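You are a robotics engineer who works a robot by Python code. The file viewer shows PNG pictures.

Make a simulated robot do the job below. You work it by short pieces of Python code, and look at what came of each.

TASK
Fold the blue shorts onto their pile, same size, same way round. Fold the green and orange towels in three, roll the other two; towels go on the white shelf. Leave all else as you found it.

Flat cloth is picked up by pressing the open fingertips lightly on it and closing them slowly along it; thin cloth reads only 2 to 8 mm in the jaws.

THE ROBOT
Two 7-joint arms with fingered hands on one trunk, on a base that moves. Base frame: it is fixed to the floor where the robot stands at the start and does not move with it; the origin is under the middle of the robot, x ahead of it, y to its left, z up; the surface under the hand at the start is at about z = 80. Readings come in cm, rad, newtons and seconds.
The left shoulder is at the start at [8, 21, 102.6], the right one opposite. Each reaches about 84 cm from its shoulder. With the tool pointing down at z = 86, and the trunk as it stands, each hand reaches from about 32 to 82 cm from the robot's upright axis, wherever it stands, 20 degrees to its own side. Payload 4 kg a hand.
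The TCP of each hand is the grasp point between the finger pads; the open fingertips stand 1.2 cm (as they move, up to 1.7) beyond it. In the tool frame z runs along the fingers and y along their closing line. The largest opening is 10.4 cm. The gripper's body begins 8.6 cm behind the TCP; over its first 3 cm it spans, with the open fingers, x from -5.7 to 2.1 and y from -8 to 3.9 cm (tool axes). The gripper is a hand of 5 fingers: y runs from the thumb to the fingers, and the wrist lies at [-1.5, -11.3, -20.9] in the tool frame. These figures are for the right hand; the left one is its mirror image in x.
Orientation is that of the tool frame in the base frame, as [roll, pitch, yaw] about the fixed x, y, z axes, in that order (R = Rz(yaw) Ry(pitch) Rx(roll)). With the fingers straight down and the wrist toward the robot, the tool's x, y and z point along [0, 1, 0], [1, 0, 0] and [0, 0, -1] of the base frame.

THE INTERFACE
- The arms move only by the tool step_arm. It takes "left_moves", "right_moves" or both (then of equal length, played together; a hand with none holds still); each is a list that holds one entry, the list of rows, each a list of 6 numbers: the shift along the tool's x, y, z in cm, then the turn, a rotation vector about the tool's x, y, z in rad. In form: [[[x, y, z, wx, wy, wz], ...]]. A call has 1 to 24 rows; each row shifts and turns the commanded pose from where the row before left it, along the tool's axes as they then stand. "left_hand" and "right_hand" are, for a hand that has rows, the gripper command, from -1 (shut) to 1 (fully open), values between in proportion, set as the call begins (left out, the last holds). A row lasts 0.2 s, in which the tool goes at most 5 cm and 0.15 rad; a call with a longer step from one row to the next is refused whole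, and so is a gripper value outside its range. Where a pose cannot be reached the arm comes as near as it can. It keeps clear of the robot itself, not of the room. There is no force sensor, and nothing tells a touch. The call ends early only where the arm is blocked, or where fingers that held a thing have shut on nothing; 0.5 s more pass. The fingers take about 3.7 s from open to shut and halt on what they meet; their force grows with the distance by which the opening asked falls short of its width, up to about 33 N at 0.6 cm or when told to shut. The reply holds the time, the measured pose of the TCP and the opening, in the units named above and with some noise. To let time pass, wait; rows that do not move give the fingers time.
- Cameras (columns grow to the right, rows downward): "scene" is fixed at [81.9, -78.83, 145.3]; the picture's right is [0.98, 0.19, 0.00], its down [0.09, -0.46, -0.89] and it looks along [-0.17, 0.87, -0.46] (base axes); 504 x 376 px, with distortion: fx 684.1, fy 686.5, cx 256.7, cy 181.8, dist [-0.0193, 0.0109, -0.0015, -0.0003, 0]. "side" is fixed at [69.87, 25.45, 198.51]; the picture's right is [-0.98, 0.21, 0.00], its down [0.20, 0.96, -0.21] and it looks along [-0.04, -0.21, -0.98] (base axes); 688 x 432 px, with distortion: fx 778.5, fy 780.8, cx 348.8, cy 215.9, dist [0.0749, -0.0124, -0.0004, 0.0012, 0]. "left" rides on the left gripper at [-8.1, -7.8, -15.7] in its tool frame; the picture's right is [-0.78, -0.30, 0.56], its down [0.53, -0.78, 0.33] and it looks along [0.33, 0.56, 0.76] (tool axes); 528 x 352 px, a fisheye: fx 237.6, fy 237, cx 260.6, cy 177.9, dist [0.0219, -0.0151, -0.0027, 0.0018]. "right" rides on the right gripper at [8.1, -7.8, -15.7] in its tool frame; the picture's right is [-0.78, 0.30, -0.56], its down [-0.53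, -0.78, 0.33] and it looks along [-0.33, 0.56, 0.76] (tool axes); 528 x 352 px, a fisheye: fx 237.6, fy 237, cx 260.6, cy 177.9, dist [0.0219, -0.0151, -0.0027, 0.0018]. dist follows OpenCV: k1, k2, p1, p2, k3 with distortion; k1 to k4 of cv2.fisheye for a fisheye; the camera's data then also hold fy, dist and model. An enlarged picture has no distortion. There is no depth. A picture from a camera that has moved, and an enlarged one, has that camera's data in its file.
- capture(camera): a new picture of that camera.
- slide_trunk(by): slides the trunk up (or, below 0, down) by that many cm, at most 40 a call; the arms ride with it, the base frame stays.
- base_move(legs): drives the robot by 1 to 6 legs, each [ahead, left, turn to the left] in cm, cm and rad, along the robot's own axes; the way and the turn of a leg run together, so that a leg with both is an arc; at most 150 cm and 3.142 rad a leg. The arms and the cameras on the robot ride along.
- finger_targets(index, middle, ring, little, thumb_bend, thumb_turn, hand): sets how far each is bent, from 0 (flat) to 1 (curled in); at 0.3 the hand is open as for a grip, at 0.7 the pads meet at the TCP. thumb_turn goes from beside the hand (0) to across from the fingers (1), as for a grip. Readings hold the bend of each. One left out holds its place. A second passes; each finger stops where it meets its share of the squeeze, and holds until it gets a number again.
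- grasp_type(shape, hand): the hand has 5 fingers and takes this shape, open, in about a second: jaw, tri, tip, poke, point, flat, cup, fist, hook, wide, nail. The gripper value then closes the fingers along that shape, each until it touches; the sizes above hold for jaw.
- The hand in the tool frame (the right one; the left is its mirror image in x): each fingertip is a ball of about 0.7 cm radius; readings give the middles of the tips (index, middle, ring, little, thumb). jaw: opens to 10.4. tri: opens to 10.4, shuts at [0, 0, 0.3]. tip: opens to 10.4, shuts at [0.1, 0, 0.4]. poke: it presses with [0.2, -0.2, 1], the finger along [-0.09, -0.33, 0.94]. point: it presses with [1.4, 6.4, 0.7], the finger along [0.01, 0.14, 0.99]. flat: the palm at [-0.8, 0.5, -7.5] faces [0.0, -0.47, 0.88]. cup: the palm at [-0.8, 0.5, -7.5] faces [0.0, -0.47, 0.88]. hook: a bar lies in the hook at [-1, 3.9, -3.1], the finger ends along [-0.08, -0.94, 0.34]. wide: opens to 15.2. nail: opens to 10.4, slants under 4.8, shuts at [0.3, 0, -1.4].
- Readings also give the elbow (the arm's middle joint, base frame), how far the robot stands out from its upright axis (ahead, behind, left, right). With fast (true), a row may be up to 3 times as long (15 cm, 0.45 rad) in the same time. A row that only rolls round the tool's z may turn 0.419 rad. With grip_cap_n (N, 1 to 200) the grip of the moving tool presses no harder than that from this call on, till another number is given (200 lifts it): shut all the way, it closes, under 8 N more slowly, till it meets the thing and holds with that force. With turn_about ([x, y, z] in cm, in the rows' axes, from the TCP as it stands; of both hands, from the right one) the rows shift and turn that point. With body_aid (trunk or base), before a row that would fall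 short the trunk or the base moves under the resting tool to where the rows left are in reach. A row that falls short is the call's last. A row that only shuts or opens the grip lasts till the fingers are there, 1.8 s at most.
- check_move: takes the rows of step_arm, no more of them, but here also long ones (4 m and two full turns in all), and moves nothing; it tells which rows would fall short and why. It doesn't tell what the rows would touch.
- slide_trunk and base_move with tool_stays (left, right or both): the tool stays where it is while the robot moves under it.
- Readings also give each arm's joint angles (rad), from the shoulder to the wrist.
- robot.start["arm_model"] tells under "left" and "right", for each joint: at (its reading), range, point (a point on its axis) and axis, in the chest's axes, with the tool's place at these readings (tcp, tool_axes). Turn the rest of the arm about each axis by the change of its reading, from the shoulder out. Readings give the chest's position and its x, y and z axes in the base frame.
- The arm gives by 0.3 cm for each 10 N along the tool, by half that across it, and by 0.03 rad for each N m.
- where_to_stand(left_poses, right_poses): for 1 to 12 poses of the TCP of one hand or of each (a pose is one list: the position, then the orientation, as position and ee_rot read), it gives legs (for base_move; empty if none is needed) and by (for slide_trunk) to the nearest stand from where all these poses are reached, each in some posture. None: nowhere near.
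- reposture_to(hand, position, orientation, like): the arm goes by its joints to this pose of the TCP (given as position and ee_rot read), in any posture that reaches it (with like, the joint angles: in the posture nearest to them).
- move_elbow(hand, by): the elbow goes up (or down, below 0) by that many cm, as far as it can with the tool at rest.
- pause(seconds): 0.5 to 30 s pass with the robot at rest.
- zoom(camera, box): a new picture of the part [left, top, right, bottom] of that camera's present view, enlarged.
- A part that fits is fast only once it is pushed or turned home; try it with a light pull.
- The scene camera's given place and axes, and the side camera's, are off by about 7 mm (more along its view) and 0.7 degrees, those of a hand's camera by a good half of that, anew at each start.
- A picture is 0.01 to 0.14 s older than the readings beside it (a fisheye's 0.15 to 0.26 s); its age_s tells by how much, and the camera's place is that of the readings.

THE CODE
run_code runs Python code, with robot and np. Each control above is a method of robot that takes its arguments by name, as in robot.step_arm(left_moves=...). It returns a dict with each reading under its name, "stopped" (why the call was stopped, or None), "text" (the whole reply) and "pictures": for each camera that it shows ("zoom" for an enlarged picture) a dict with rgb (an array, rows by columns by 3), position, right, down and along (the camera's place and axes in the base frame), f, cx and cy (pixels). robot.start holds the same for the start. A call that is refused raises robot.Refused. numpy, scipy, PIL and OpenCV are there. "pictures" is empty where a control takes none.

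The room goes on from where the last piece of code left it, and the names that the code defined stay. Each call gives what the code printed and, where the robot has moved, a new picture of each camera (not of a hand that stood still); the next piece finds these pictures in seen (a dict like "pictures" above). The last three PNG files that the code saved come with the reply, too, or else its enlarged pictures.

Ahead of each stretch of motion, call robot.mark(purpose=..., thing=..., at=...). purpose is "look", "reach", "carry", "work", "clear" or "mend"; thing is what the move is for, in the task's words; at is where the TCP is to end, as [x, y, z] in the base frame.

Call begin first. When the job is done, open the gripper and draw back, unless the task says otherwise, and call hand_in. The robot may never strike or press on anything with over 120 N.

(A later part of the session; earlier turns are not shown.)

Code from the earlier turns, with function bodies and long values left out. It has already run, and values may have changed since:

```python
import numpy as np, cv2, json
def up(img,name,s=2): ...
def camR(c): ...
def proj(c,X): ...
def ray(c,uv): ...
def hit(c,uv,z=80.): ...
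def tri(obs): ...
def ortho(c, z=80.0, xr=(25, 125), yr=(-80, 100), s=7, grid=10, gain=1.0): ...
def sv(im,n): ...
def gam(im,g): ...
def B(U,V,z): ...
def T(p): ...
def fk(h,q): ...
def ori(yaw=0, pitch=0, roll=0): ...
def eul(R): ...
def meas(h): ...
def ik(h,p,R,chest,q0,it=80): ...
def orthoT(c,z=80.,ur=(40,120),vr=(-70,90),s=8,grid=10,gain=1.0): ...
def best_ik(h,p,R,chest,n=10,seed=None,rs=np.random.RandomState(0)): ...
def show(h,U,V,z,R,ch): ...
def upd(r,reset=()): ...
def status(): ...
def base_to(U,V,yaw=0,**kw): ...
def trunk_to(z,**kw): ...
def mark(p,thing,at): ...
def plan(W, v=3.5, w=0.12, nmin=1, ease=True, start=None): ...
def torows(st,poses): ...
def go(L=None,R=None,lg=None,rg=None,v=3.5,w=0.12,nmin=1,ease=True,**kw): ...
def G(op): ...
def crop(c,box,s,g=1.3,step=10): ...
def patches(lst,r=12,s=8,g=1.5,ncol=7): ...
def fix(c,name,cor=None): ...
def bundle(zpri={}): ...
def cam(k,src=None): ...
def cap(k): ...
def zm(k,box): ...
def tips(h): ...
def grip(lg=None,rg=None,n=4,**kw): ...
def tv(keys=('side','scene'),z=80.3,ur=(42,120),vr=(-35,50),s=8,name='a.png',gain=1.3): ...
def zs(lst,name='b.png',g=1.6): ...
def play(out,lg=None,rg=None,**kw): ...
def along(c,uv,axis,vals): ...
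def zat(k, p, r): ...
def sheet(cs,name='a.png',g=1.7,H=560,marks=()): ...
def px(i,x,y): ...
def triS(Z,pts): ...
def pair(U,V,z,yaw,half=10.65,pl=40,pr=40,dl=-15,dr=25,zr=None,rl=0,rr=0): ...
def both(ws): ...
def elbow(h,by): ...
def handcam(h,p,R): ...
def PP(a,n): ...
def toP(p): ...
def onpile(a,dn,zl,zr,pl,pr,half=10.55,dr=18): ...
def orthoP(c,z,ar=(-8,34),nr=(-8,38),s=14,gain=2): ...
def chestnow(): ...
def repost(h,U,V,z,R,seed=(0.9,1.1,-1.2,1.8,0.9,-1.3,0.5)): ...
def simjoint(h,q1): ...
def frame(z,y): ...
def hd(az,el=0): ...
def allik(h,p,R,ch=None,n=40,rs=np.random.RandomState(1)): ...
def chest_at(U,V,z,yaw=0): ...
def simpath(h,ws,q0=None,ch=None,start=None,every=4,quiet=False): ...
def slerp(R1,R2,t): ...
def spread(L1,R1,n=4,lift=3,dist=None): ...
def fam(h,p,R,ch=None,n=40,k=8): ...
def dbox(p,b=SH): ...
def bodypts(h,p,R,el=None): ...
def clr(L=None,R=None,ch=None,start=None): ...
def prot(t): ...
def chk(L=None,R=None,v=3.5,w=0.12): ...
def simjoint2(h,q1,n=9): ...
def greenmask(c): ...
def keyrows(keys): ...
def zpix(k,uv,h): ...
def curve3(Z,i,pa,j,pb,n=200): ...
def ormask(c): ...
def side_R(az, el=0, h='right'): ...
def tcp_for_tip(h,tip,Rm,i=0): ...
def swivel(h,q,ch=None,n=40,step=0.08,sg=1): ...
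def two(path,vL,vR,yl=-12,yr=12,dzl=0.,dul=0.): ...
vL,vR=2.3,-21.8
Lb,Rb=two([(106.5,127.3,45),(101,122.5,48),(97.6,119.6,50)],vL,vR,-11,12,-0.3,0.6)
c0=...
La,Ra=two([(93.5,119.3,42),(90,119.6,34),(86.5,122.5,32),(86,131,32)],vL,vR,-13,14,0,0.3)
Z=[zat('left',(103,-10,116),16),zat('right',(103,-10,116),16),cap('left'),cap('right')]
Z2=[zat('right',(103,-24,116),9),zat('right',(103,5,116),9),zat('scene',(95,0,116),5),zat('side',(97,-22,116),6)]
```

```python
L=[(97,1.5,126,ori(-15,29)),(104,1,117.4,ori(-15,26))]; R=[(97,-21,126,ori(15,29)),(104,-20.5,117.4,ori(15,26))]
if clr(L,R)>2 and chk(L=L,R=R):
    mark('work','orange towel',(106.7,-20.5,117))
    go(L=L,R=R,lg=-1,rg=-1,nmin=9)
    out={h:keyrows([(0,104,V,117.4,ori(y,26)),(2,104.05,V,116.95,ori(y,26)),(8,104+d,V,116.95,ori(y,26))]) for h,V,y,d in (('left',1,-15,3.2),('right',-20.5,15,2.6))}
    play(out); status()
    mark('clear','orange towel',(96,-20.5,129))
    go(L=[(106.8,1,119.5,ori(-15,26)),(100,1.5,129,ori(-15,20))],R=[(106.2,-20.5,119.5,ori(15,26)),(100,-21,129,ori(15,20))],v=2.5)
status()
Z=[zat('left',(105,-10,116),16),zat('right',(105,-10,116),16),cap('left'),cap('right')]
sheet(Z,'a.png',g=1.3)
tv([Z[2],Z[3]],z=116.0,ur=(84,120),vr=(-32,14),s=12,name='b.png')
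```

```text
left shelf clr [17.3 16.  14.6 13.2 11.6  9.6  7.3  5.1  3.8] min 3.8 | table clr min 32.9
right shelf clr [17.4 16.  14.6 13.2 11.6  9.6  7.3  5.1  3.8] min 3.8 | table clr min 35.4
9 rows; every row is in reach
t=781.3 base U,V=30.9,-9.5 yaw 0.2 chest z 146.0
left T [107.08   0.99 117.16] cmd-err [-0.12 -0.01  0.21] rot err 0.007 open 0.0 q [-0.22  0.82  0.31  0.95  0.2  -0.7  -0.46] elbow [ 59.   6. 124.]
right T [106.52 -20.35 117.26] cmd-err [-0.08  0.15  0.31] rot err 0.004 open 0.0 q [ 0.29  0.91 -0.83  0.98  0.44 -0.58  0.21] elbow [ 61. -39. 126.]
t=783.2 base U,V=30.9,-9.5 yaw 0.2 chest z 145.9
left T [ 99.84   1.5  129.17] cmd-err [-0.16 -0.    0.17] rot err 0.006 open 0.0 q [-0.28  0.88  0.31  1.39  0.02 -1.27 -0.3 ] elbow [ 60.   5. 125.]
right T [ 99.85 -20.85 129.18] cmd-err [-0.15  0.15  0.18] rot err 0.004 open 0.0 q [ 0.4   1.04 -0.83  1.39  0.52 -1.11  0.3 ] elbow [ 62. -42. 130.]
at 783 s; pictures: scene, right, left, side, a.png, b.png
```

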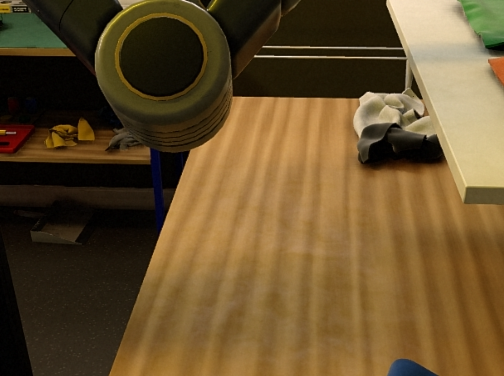

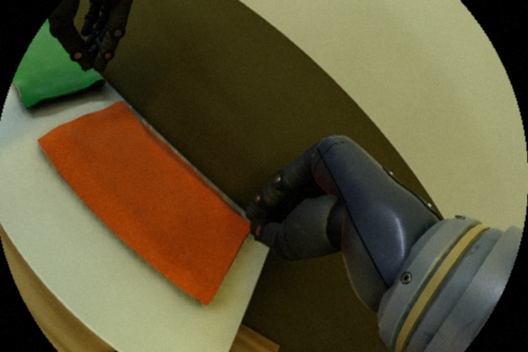

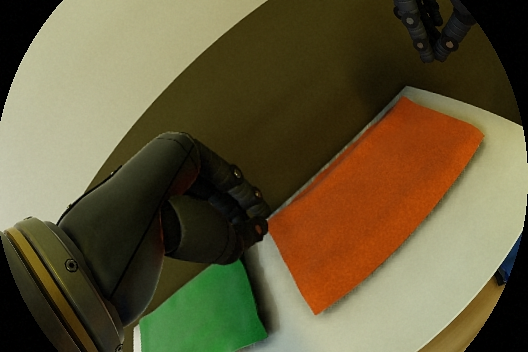

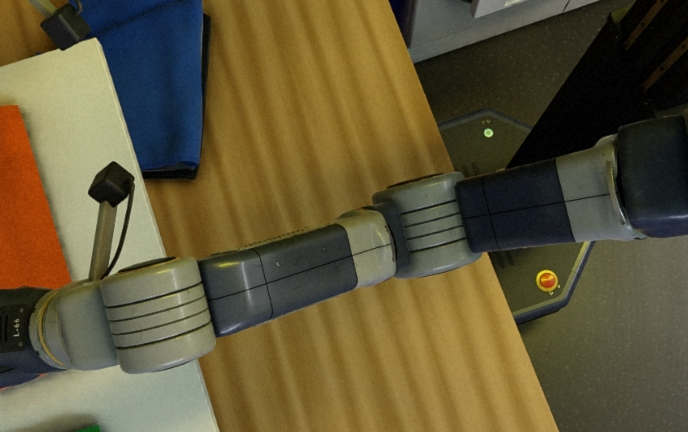

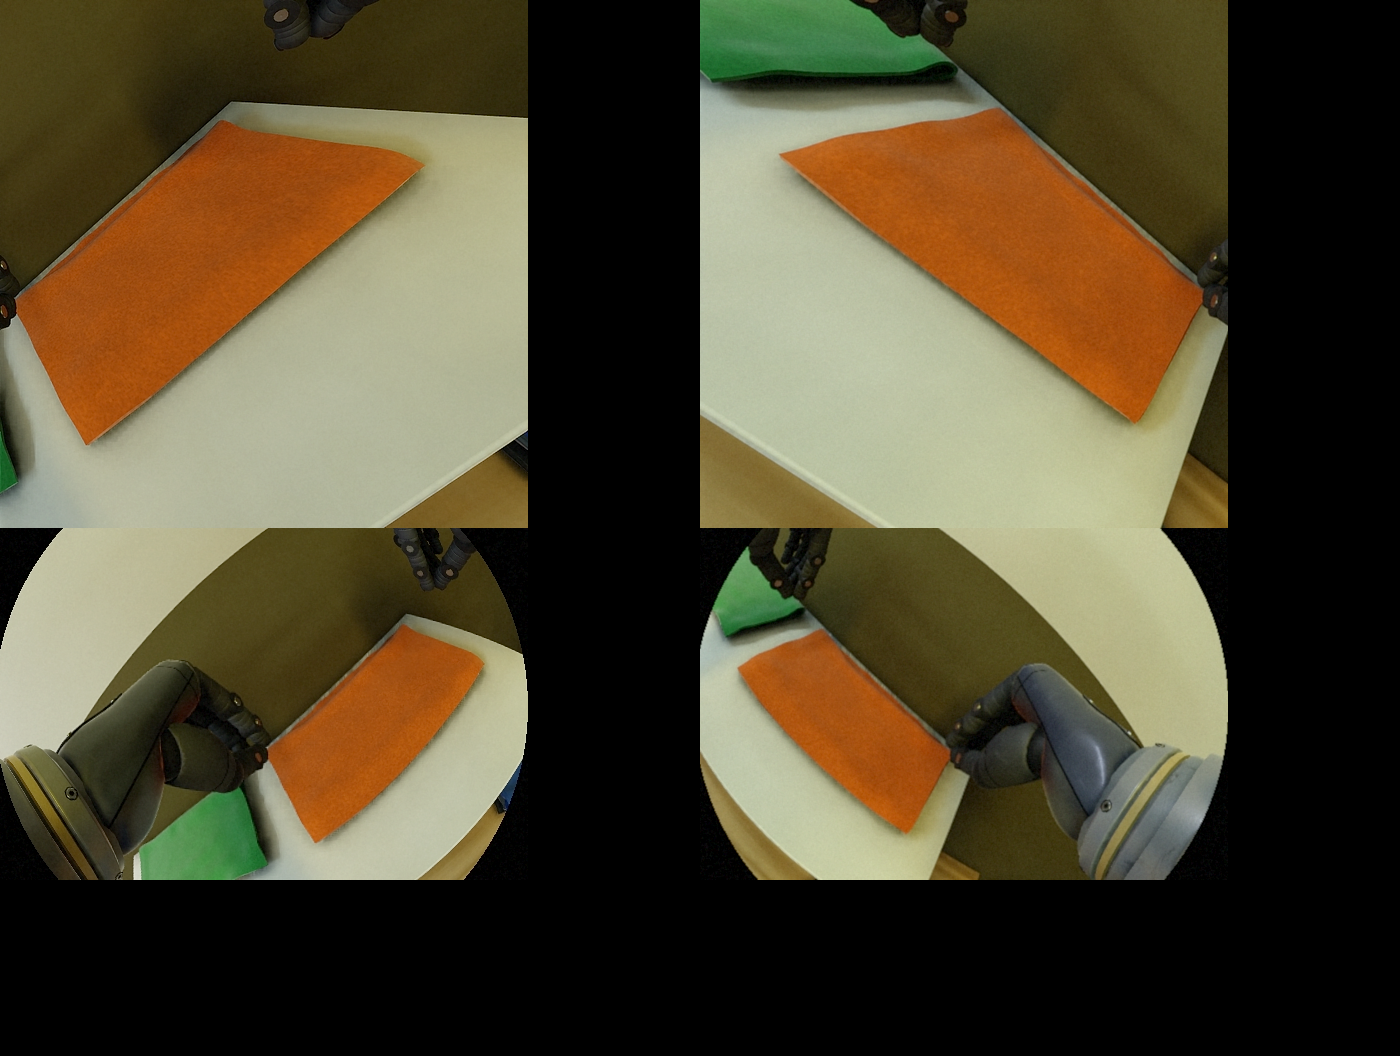

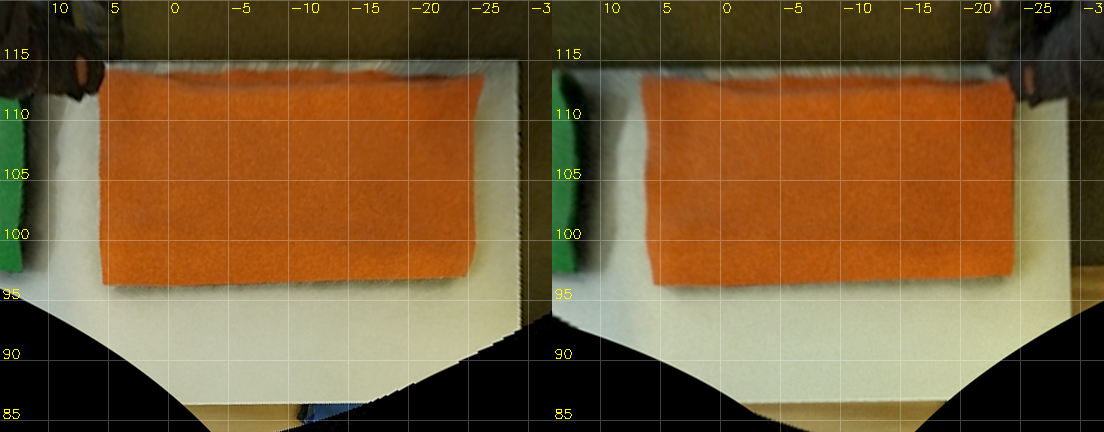

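```python
mark('reach','dark grey towel',(80,50,95))
L=[(88,4,129,ori(-12,22)),(78,7,119,ori(-8,16))]; R=[(88,-22,129,ori(14,22)),(78,-25,119,ori(14,16))]
print(simpath('right',R,every=3)[1:])
if clr(L,R)>2 and chk(L=L,R=R):
    go(L=L,R=R,lg=G(4.2),rg=G(4.2))
    r=base_to(26,56); print(r['stopped'])
    trunk_to(130)
status()
Z=[zat('left',(93,62,83),22),zat('right',(93,62,83),22),zat('scene',(90,58,83),14),cap('left')]
sheet(Z,'a.png',g=1.7)
```

```text
[ 98. -21. 129.] [ 0.42  1.01 -0.84  1.44  0.5  -1.13  0.31] e0.0 elbow [ 61. -42. 129.]
  [ 90. -22. 129.] [ 0.58  0.82 -0.9   1.84  0.41 -1.29  0.38] e0.0 elbow [ 56. -44. 125.]
  [ 82. -23. 126.] [ 0.76  0.61 -1.01  2.08  0.35 -1.39  0.32] e0.0 elbow [ 50. -43. 121.]
  [ 78. -25. 119.] [ 1.09  0.21 -1.2   2.15  0.24 -1.29  0.01] e0.0 elbow [ 40. -37. 116.]
(np.float64(0.4123611311333364), np.float64(0.00927645391780848))
left shelf clr [16.  16.  15.9 16.1 16.7 16.5 14.6 12.4 10.5  9.6] min 9.6 | table clr min 30.5
right shelf clr [16.  16.  15.9 16.1 16.7 16.5 14.6 12.3 10.3  9.4] min 9.4 | table clr min 31.6
10 rows; every row is in reach
None
t=792.9 base U,V=26.7,56.3 yaw 0.3 chest z 130.0
left T [ 72.84  73.06 103.33] cmd-err [0. 0. 0.] rot err 0.000 open 4.0 q [-0.39  0.07  0.38  2.18  0.1  -1.33 -0.13] elbow [ 34.  76. 100.]
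right T [ 73.   41.2 103.4] cmd-err [0. 0. 0.] rot err 0.000 open 4.2 q [ 1.06  0.21 -1.18  2.17  0.23 -1.31  0.01] elbow [ 35.  30. 101.]
at 793 s; pictures: scene, right, left, side, a.png
```

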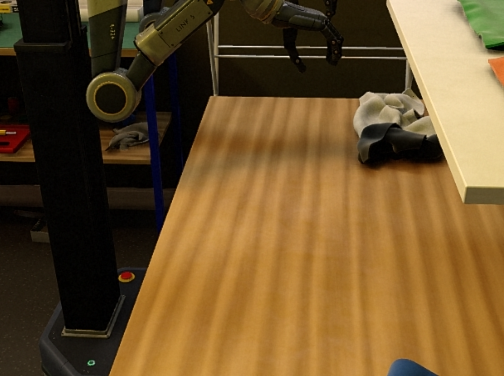

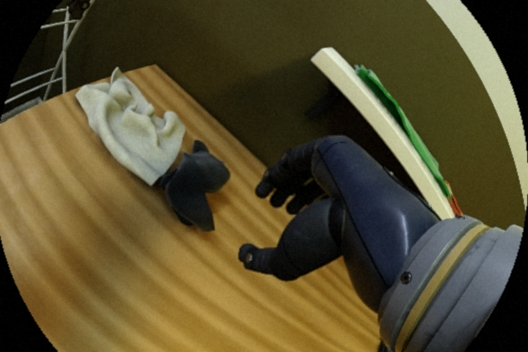

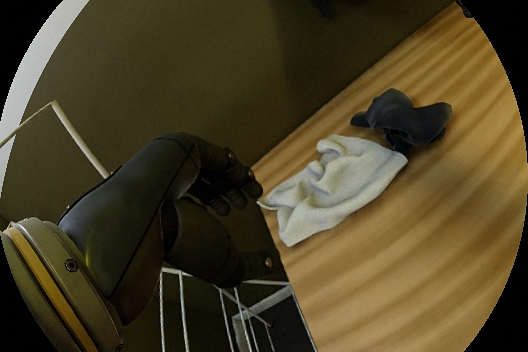

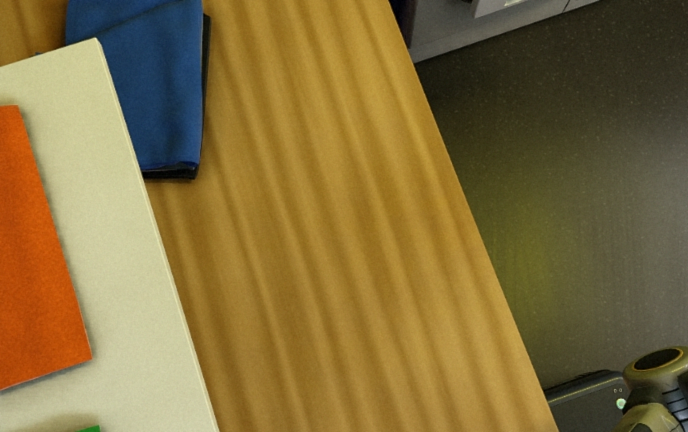

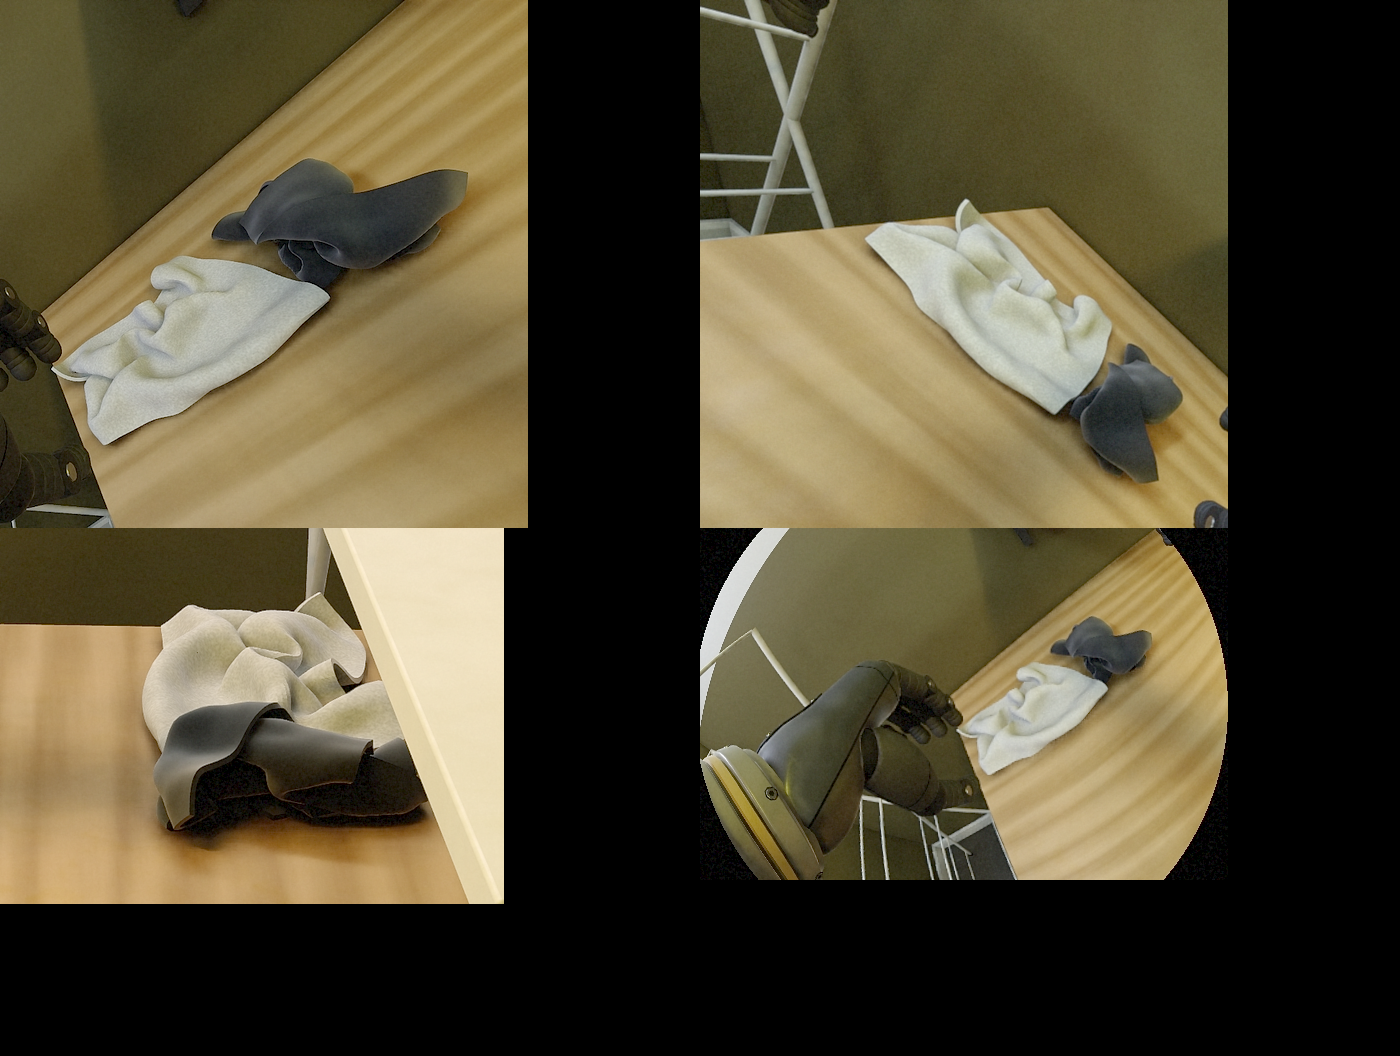

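```python
Z=[zpix('left',(405,120),48),zpix('right',(195,188),50),zpix('scene',(398,143),42),zpix('left',(335,188),72)]
sheet(Z,'a.png',g=2.4)
```

```text
at 793 s; pictures: a.png
```

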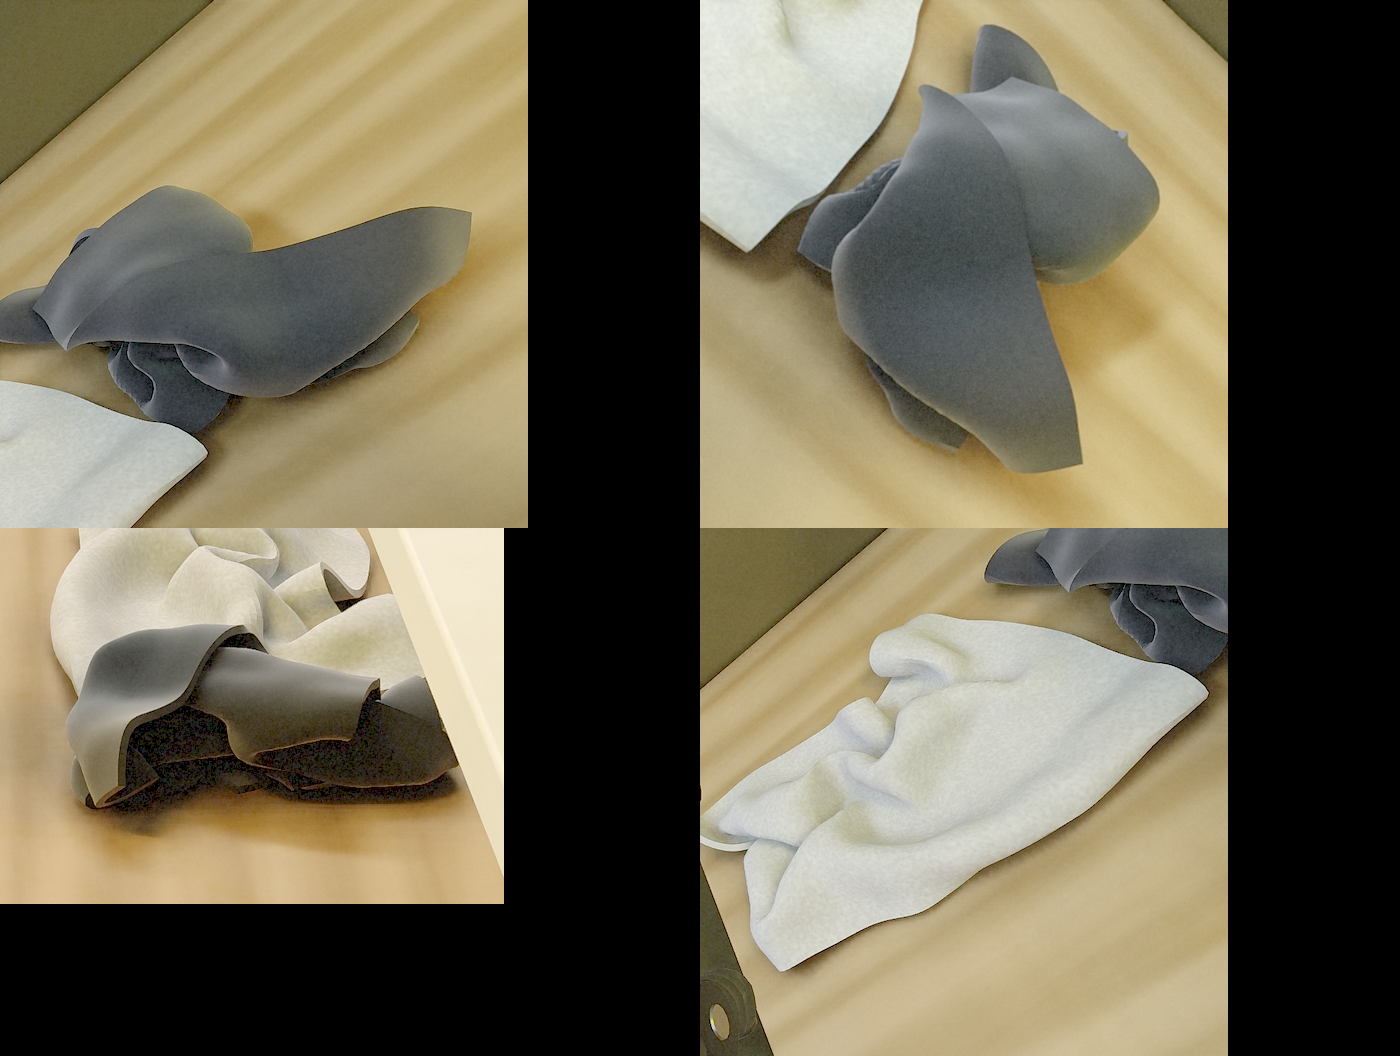

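```python
print('K',triS(Z,{0:(471,212),1:(1082,463),2:(122,786)}),triS(Z,{0:(471,212),1:(1082,463)}))
print('end',triS(Z,{0:(67,351),1:(922,86)}))
eaL=[(471,212),(430,206),(390,213),(330,232),(270,249),(230,253),(180,262),(130,287),(90,320),(67,351)]
c3=curve3(Z,1,[(1082,463),(1070,375),(1052,325),(1035,280),(1027,230),(1020,185),(990,125),(950,97),(922,86)],0,eaL); print(c3, np.linalg.norm(np.diff(c3[:,:3],axis=0),axis=1).sum())
print(curve3(Z,2,[(122,786),(122,745),(135,722),(170,712),(195,680),(212,645),(245,627)],1,[(1082,463),(1070,375),(1052,325),(1035,280),(1027,230),(1020,185),(990,125),(950,97),(922,86)]))
print('eb',curve3(Z,1,[(1082,463),(1045,472),(1010,470),(980,445)],0,[(471,212),(470,245),(462,272),(440,290),(410,305)]), triS(Z,{1:(1015,471),2:(100,807)}))
print('others',triS(Z,{0:(418,315),1:(958,450)}),triS(Z,{0:(33,306),1:(1012,77)}),triS(Z,{0:(185,432),1:(798,252)}))
print('white',triS(Z,{3:(1208,690),1:(750,251)}))
tv([Z[0],Z[1]],z=84,ur=(78,106),vr=(38,66),s=20,gain=2.0)
```

```text
K (array([84.3, 40.3, 83.5]), [0.24, 0.19, 0.24]) (array([83.7, 40.6, 84. ]), [0.01, 0.01])
end (array([91.4, 54.5, 84.7]), [0.17, 0.17])
[[83.7 40.6 84.   0. ]
 [84.9 43.  85.8  0. ]
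 [86.  44.7 85.8  0. ]
 [86.7 46.2 86.1  0. ]
 [87.7 47.6 86.7  0. ]
 [89.1 48.9 86.9  0. ]
 [89.8 51.2 87.2  0.3]
 [87.3 52.5 89.4  0.1]
 [84.4 52.7 91.8  0. ]] 20.448565167852326
[[84.5 40.7 83.3  0. ]
 [84.5 42.  84.8  0. ]
 [85.1 43.1 85.5  0. ]
 [86.9 45.2 85.2  0. ]
 [88.2 47.3 85.9  0. ]
 [89.  49.1 86.9  0. ]
 [91.  53.2 86.1  0.2]]
eb [[83.7 40.6 84.   0. ]
 [83.  41.3 83.2  0. ]
 [84.9 41.9 79.2  0. ]
 [82.9 43.6 82.2  0. ]] (array([83.6, 42. , 81.5]), [0.13, 0.13])
others (array([82.6, 44.1, 81.6]), [0.08, 0.08]) (array([97. , 52.9, 83.5]), [0.05, 0.05]) (array([85.5, 53.2, 80.4]), [0.17, 0.17])
white (array([83. , 53.9, 81.9]), [0.05, 0.05])
at 793 s; pictures: a.png
```

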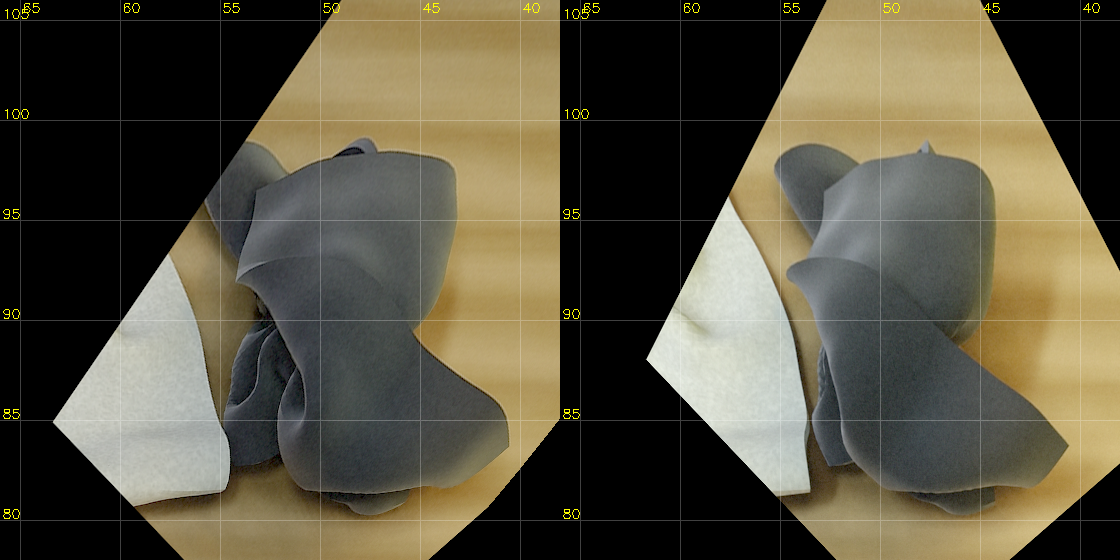

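```python
R=[(78.5,41.6,95,ori(0,16)),(83.2,42.3,88.3,ori(-14,12))]
Rg=[(83.9,42.6,83.4,ori(-16,8))]
print(simpath('right',R+Rg,every=2)[1:])
if clr(R=R+Rg)>2 and chk(R=R+Rg):
    mark('reach','dark grey towel',Rg[0][:3])
    go(R=R,rg=G(4.8))
status(); print(tips('right'))
Z=[zat('left',(84,42,85),7),zat('right',(84,42,84),7),zat('scene',(84,42,85),7)]
sheet(Z,'a.png',g=2.4,marks=[(83.9,40.6,83.8),(83.9,42.6,83.4)])
```

```text
[ 74.  41. 102.] [ 1.05  0.19 -1.19  2.12  0.17 -1.26  0.04] e0.0 elbow [ 35.  30. 100.]
  [77. 41. 98.] [ 0.97  0.16 -1.2   1.95 -0.04 -1.09  0.23] e0.0 elbow [ 35.  31. 100.]
  [81. 42. 93.] [ 0.75  0.29 -1.16  1.7  -0.23 -1.05  0.64] e0.0 elbow [ 39.  28. 101.]
  [83. 42. 87.] [ 0.5   0.42 -1.09  1.42 -0.3  -1.08  0.98] e0.0 elbow [ 44.  28. 102.]
  [84. 43. 83.] [ 0.43  0.46 -1.07  1.27 -0.27 -1.03  1.05] e0.0 elbow [ 45.  28. 103.]
(np.float64(0.44342118500547123), np.float64(0.015709286067886782))
right shelf clr [10.6 10.7 10.9 11.7 12.4 12.7 14.2 14.6 14.8] min 10.6 | table clr min 6.3
9 rows; every row is in reach
t=795.4 base U,V=26.7,56.3 yaw 0.4 chest z 130.0
left T [ 72.85  73.09 103.27] cmd-err [ 0.01  0.03 -0.06] rot err 0.001 open 4.0 q [-0.39  0.07  0.38  2.18  0.1  -1.33 -0.13] elbow [ 34.  76. 100.]
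right T [83.27 42.22 88.08] cmd-err [ 0.07 -0.08 -0.22] rot err 0.002 open 4.7 q [ 0.53  0.4  -1.1   1.46 -0.31 -1.08  0.95] elbow [ 43.  28. 102.]
[[86.43 42.11 88.35]
 [86.09 40.39 88.34]
 [85.54 38.78 88.71]
 [85.18 37.41 89.9 ]
 [80.27 42.96 87.17]]
at 795 s; pictures: scene, right, side, a.png
```

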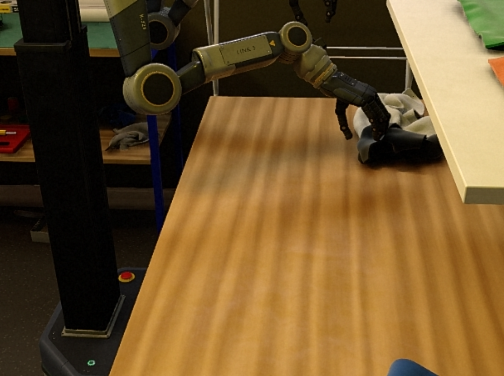

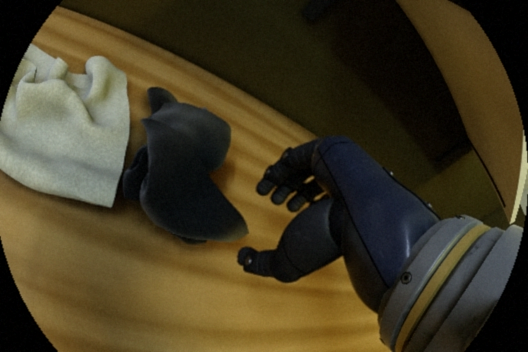

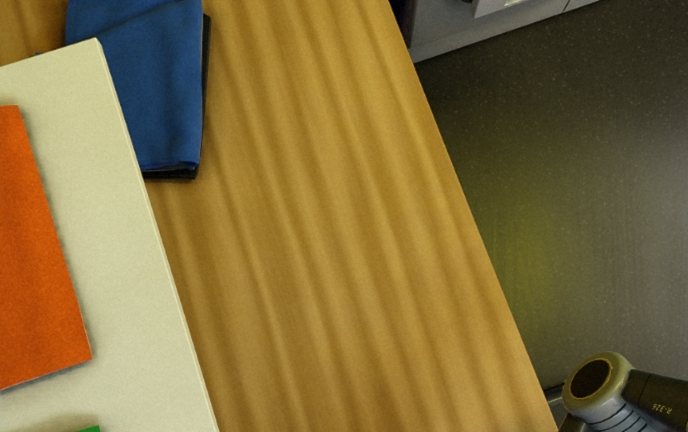

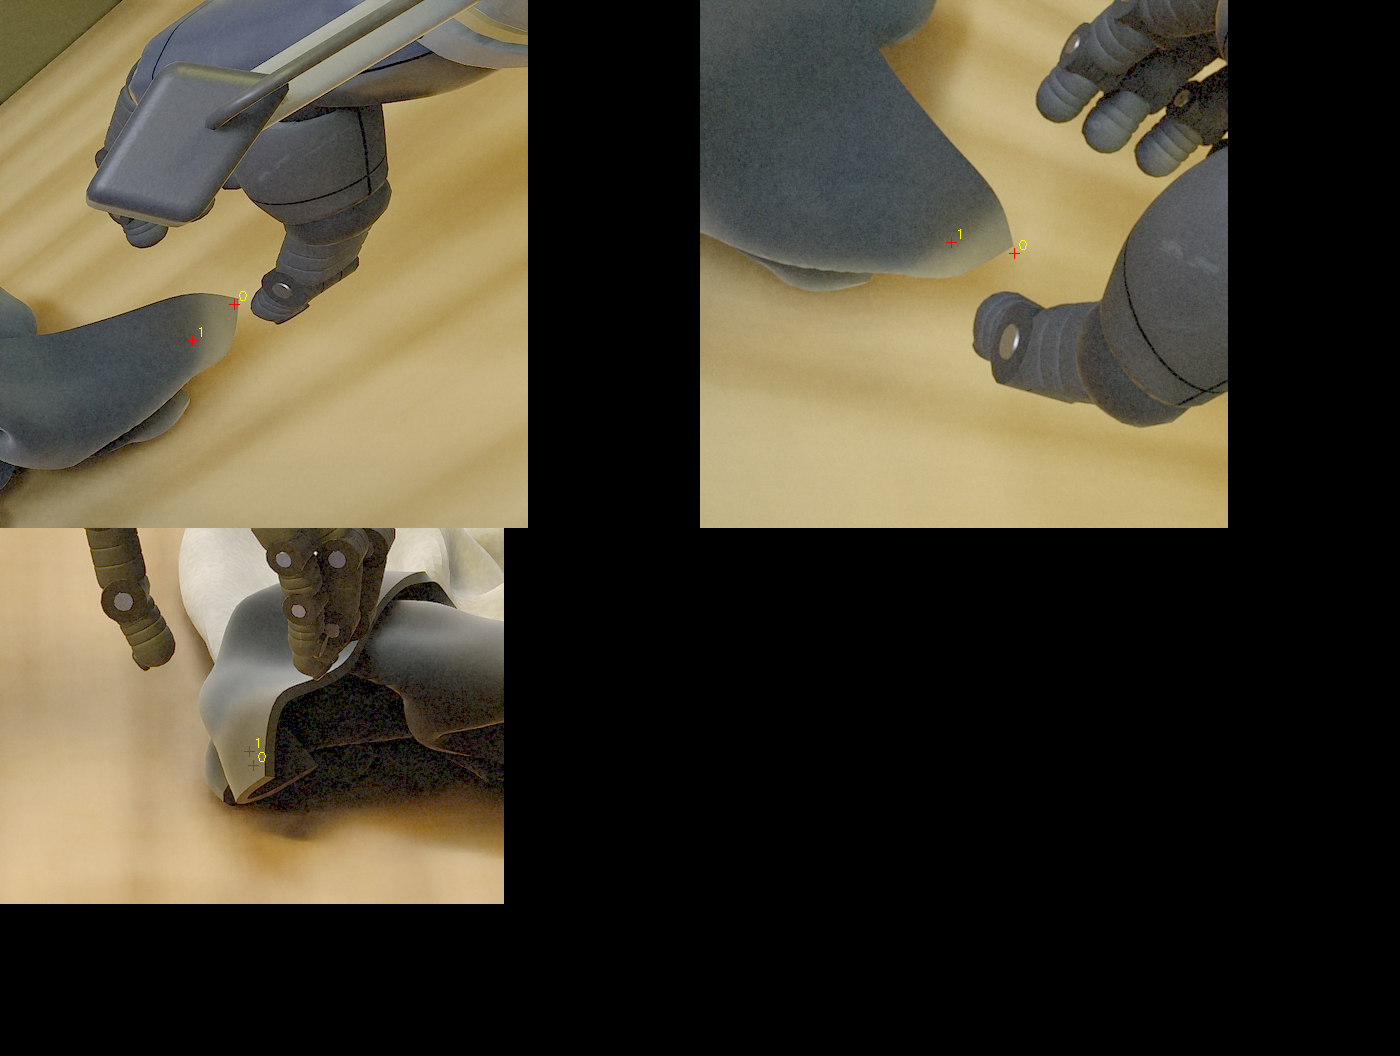

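```python
import time
status()
```

```text
t=795.4 base U,V=26.7,56.3 yaw 0.4 chest z 130.0
left T [ 72.85  73.09 103.27] cmd-err [ 0.01  0.03 -0.06] rot err 0.001 open 4.0 q [-0.39  0.07  0.38  2.18  0.1  -1.33 -0.13] elbow [ 34.  76. 100.]
right T [83.27 42.22 88.08] cmd-err [ 0.07 -0.08 -0.22] rot err 0.002 open 4.7 q [ 0.53  0.4  -1.1   1.46 -0.31 -1.08  0.95] elbow [ 43.  28. 102.]
at 795 s; pictures: none, as the robot has not moved
```

```python
mark('reach','dark grey towel',(83.9,42.6,83.4))
P=[(83.9,42.6,83.4,ori(-16,8))]
if clr(R=P)>2 and chk(R=P):
    go(R=P,v=2)
    grip(rg=-1,n=6,grip_cap_n=20)
    mark('carry','dark grey towel',(79,41,91))
    P=[(82.5,42,87,ori(-14,12)),(79,41,91,ori(-10,16))]
    if clr(R=P)>2: go(R=P,v=2.5)
status()
sheet([zat('scene',(86,46,87),20),cap('right'),cap('left'),cap('scene')],g=1.9)
```

```text
right shelf clr [14.6 14.8 14.8] min 14.6 | table clr min 6.3
3 rows; every row is in reach
right shelf clr [15.  15.3 14.6 14.6 14.7] min 14.6 | table clr min 7.3
t=802.3 base U,V=26.7,56.3 yaw 0.4 chest z 130.0
left T [ 72.88  73.08 103.24] cmd-err [ 0.04  0.03 -0.09] rot err 0.001 open 4.0 q [-0.39  0.07  0.38  2.18  0.1  -1.33 -0.13] elbow [ 34.  76. 100.]
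right T [79.11 40.95 90.79] cmd-err [ 0.11 -0.05 -0.21] rot err 0.003 open 0.0 q [ 0.82  0.14 -1.17  1.71 -0.4  -0.99  0.66] elbow [ 35.  31. 100.]
at 803 s; pictures: scene, right, side, a.png
```

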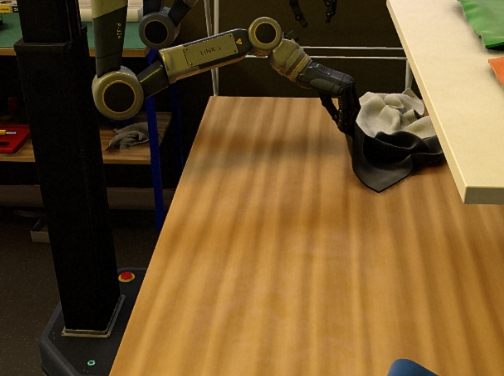

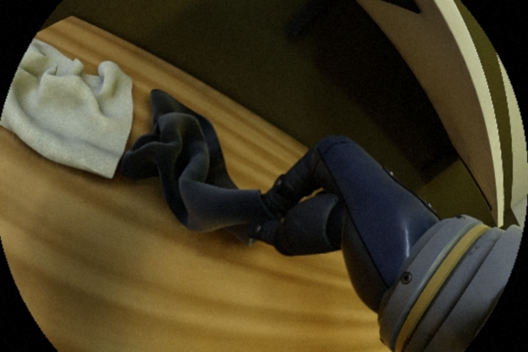

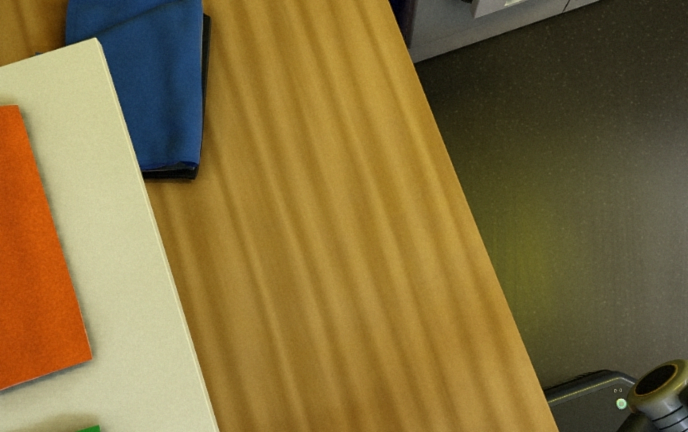

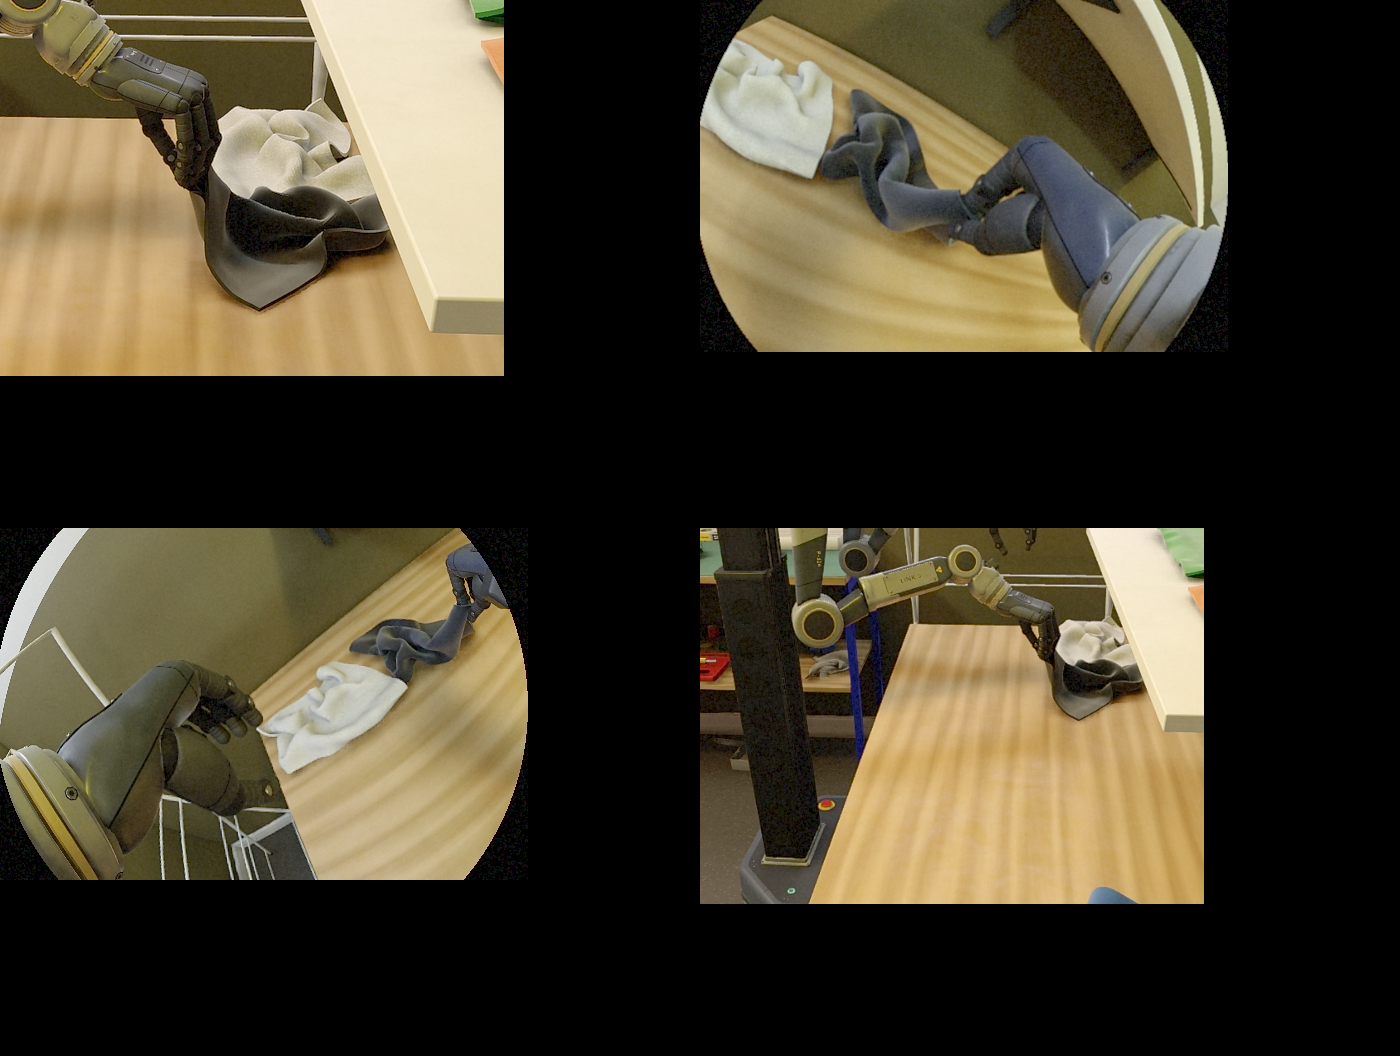

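```python
Z=[zat('scene',(84,42,86),12),zat('right',(81,42,88),9),zat('left',(84,43,86),12),zat('right',(88,47,83),14)]
sheet(Z,g=2.3)
```

```text
at 803 s; pictures: a.png
```

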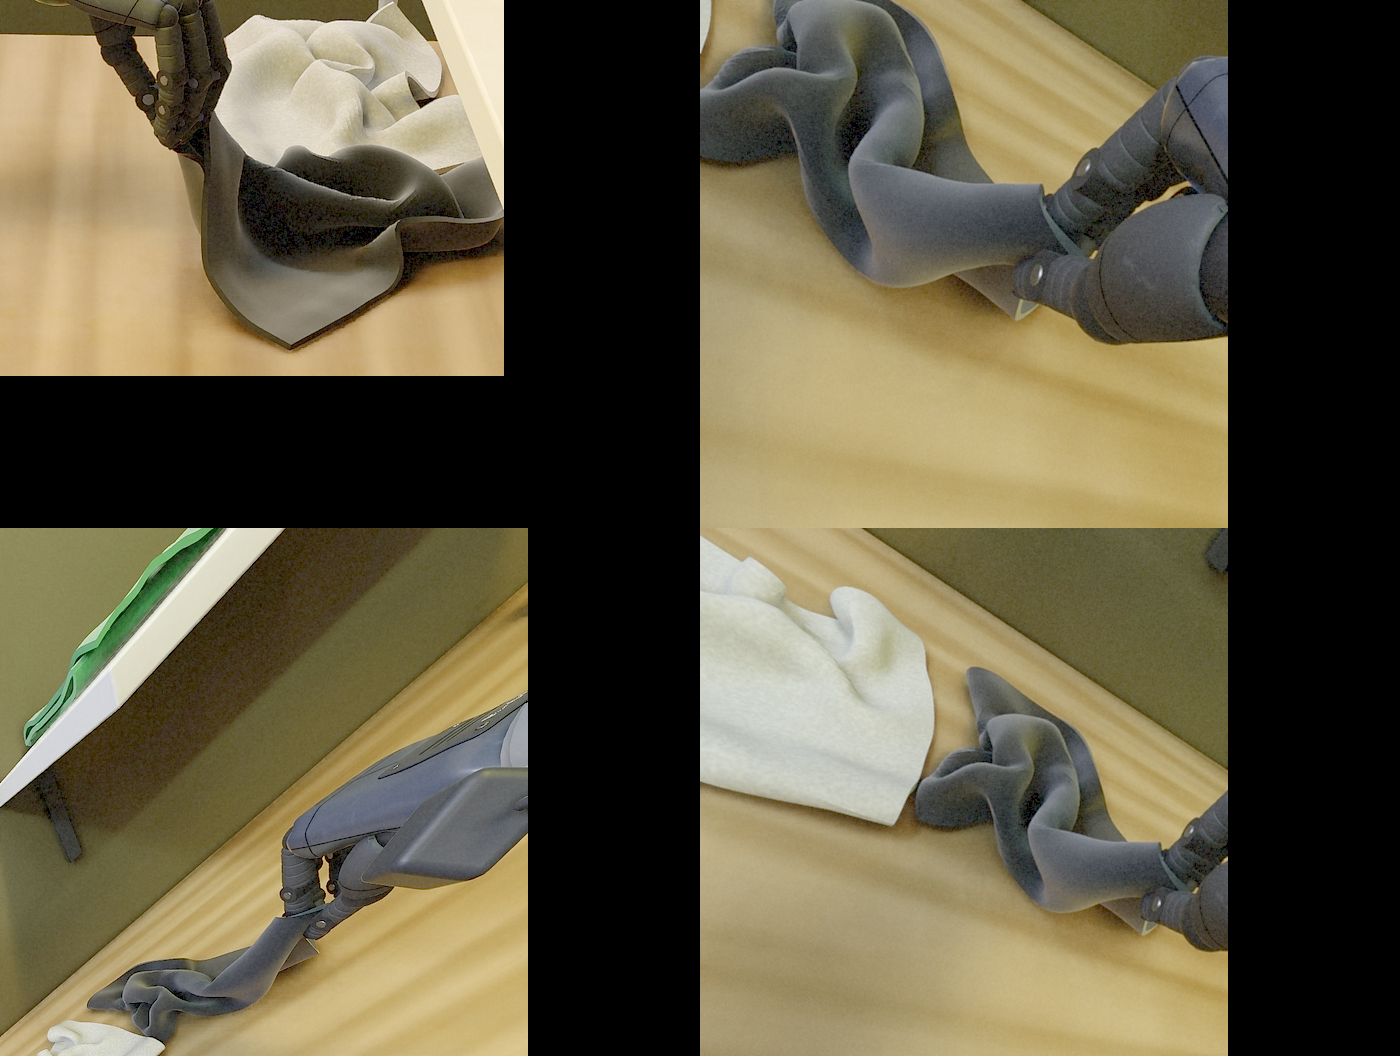

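```python
print('C2',triS(Z,{0:(290,346),1:(1018,318),2:(318,951)}))
print('K',triS(Z,{1:(1040,185),2:(278,918)}))
print('far',triS(Z,{2:(88,1004),3:(968,668)}))
print(T(hit(Z[0],(290,346),80.5)))
print(tips('right'))
```

```text
C2 (array([84.6, 33.1, 78.9]), [1.75, 1.08, 1.02])
K (array([79.4, 43.5, 93.7]), [0.01, 0.01])
far (array([99. , 55.4, 83.3]), [0.16, 0.16])
[86.03 31.7  80.5 ]
[[79.95 41.18 90.5 ]
 [79.31 39.94 90.49]
 [78.49 38.26 90.77]
 [78.15 36.96 91.96]
 [78.55 41.01 90.19]]
at 803 s; pictures: none, as the robot has not moved
```

```python
print('C2 hands',triS(Z,{1:(1018,318),2:(318,951)}))
print('C2 s+l',triS(Z,{0:(290,346),2:(318,951)}))
print('C2 s+r',triS(Z,{0:(290,346),1:(1018,318)}))
for i,uv in ((1,(1018,318)),(2,(318,951))): print(T(hit(Z[i],px(i,*uv),80.5)))
Z2=[zat('scene',(84,38,85),9),zat('right',(84.5,36,81),6),zat('left',(84.5,36,81),8),zat('scene',(86,46,84),14)]
sheet(Z2,g=2.4,marks=[(86,31.7,80.5),(84.6,35,80.5)])
```

```text
C2 hands (array([79.9, 38.2, 85.1]), [0.01, 0.01])
C2 s+l (array([85. , 32.5, 79.4]), [1.29, 1.29])
C2 s+r (array([85.1, 33.6, 78.8]), [1.33, 1.33])
[82.55 34.99 80.5 ]
[82.77 33.93 80.5 ]
at 803 s; pictures: a.png
```

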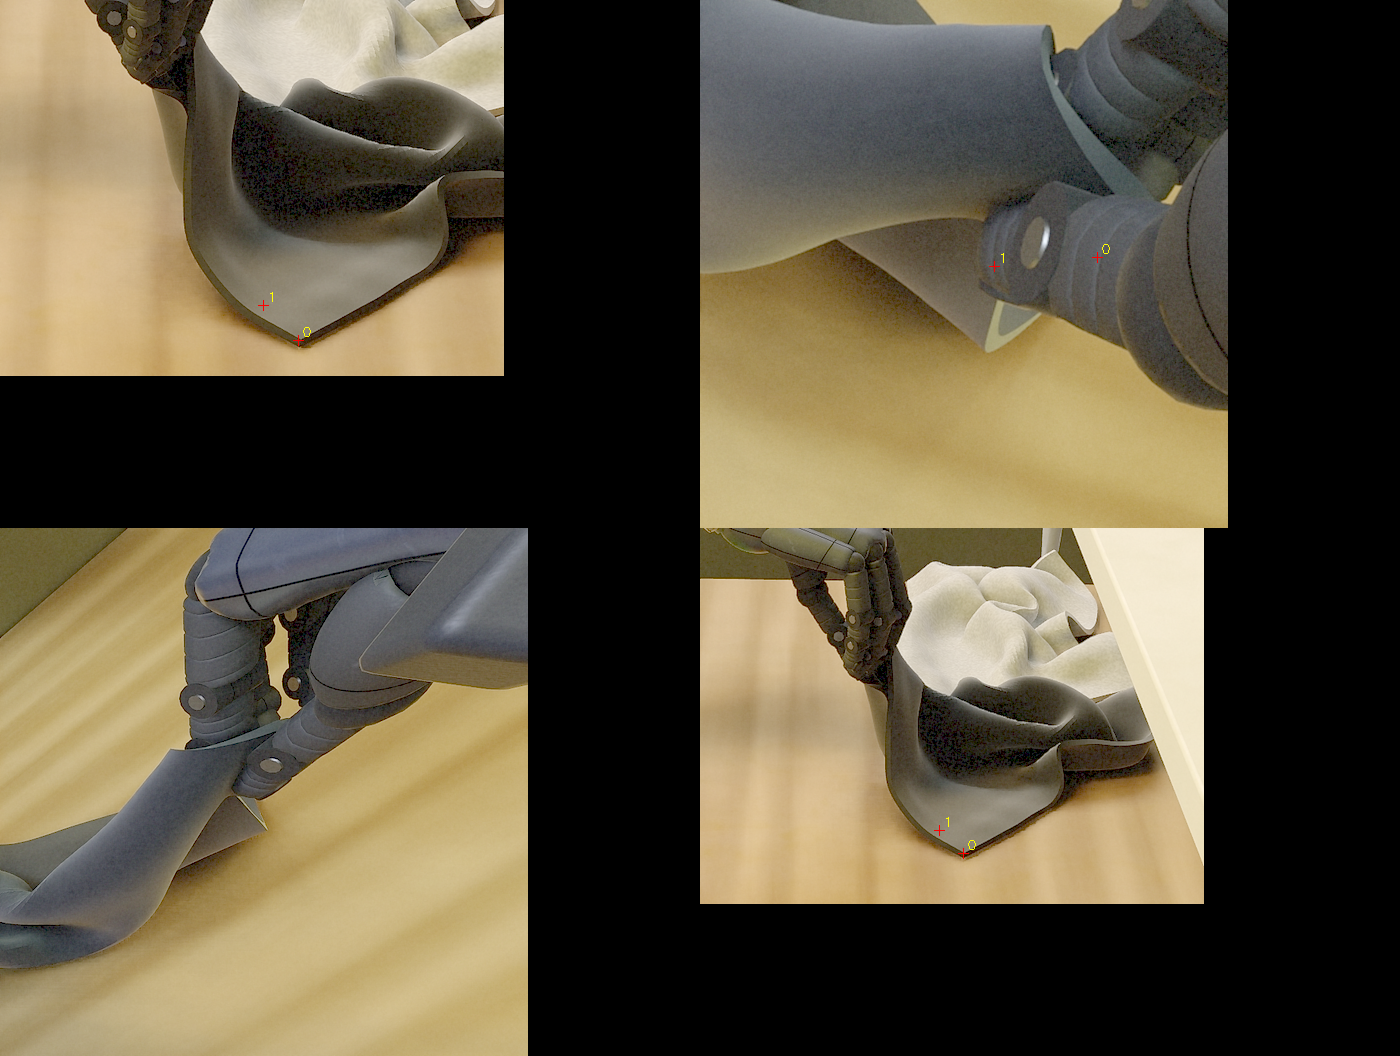

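```python
for j in robot.start['arm_model']['right']['joints'] if 'joints' in robot.start['arm_model']['right'] else [robot.start['arm_model']['right']]: print(j)
print(robot.start['chest position'], T(np.array([81.9,-78.83,145.3])), T(np.array([69.87,25.45,198.51])))
```

```text
{'at': [-0.89029, 1.58406, 0.85626, 1.50465, -1.17792, -1.71775, -0.45029], 'range': [[-1.8675, 1.8675], [-1.15192, 2.16421], [-2.56563, 2.56563], [0.03491, 2.56563], [-2.86234, 2.86234], [-2.00713, 2.00713], [-3.00197, 3.00197]], 'point': [[7.73, -21.17, 7.0], [7.75, -21.16, 0.0], [13.41, -14.16, 0.14], [25.46, 3.12, -0.83], [30.23, -2.62, 5.51], [42.89, -11.41, 18.89], [47.13, -11.41, 13.31]], 'axis': [[0.0025, 0.0015, -1.0], [0.7773, -0.6292, 0.001], [0.6291, 0.7772, 0.016], [0.5175, -0.4033, -0.7547], [0.6204, -0.4305, 0.6555], [-0.3463, -0.9003, -0.2635], [0.6052, 0.0002, -0.7961]], 'slides': [False, False, False, False, False, False, False], 'tcp': [54.33, -9.9, -1.99], 'tool_axes': [[-0.0002, 1.0, 0.0001], [1.0, 0.0002, 0.0042], [0.0042, 0.0001, -1.0]]}
[0.26, 0.17, 102.56] [ 72.11 -87.87 145.3 ] [ 72.37  17.1  198.51]
at 803 s; pictures: none, as the robot has not moved
```

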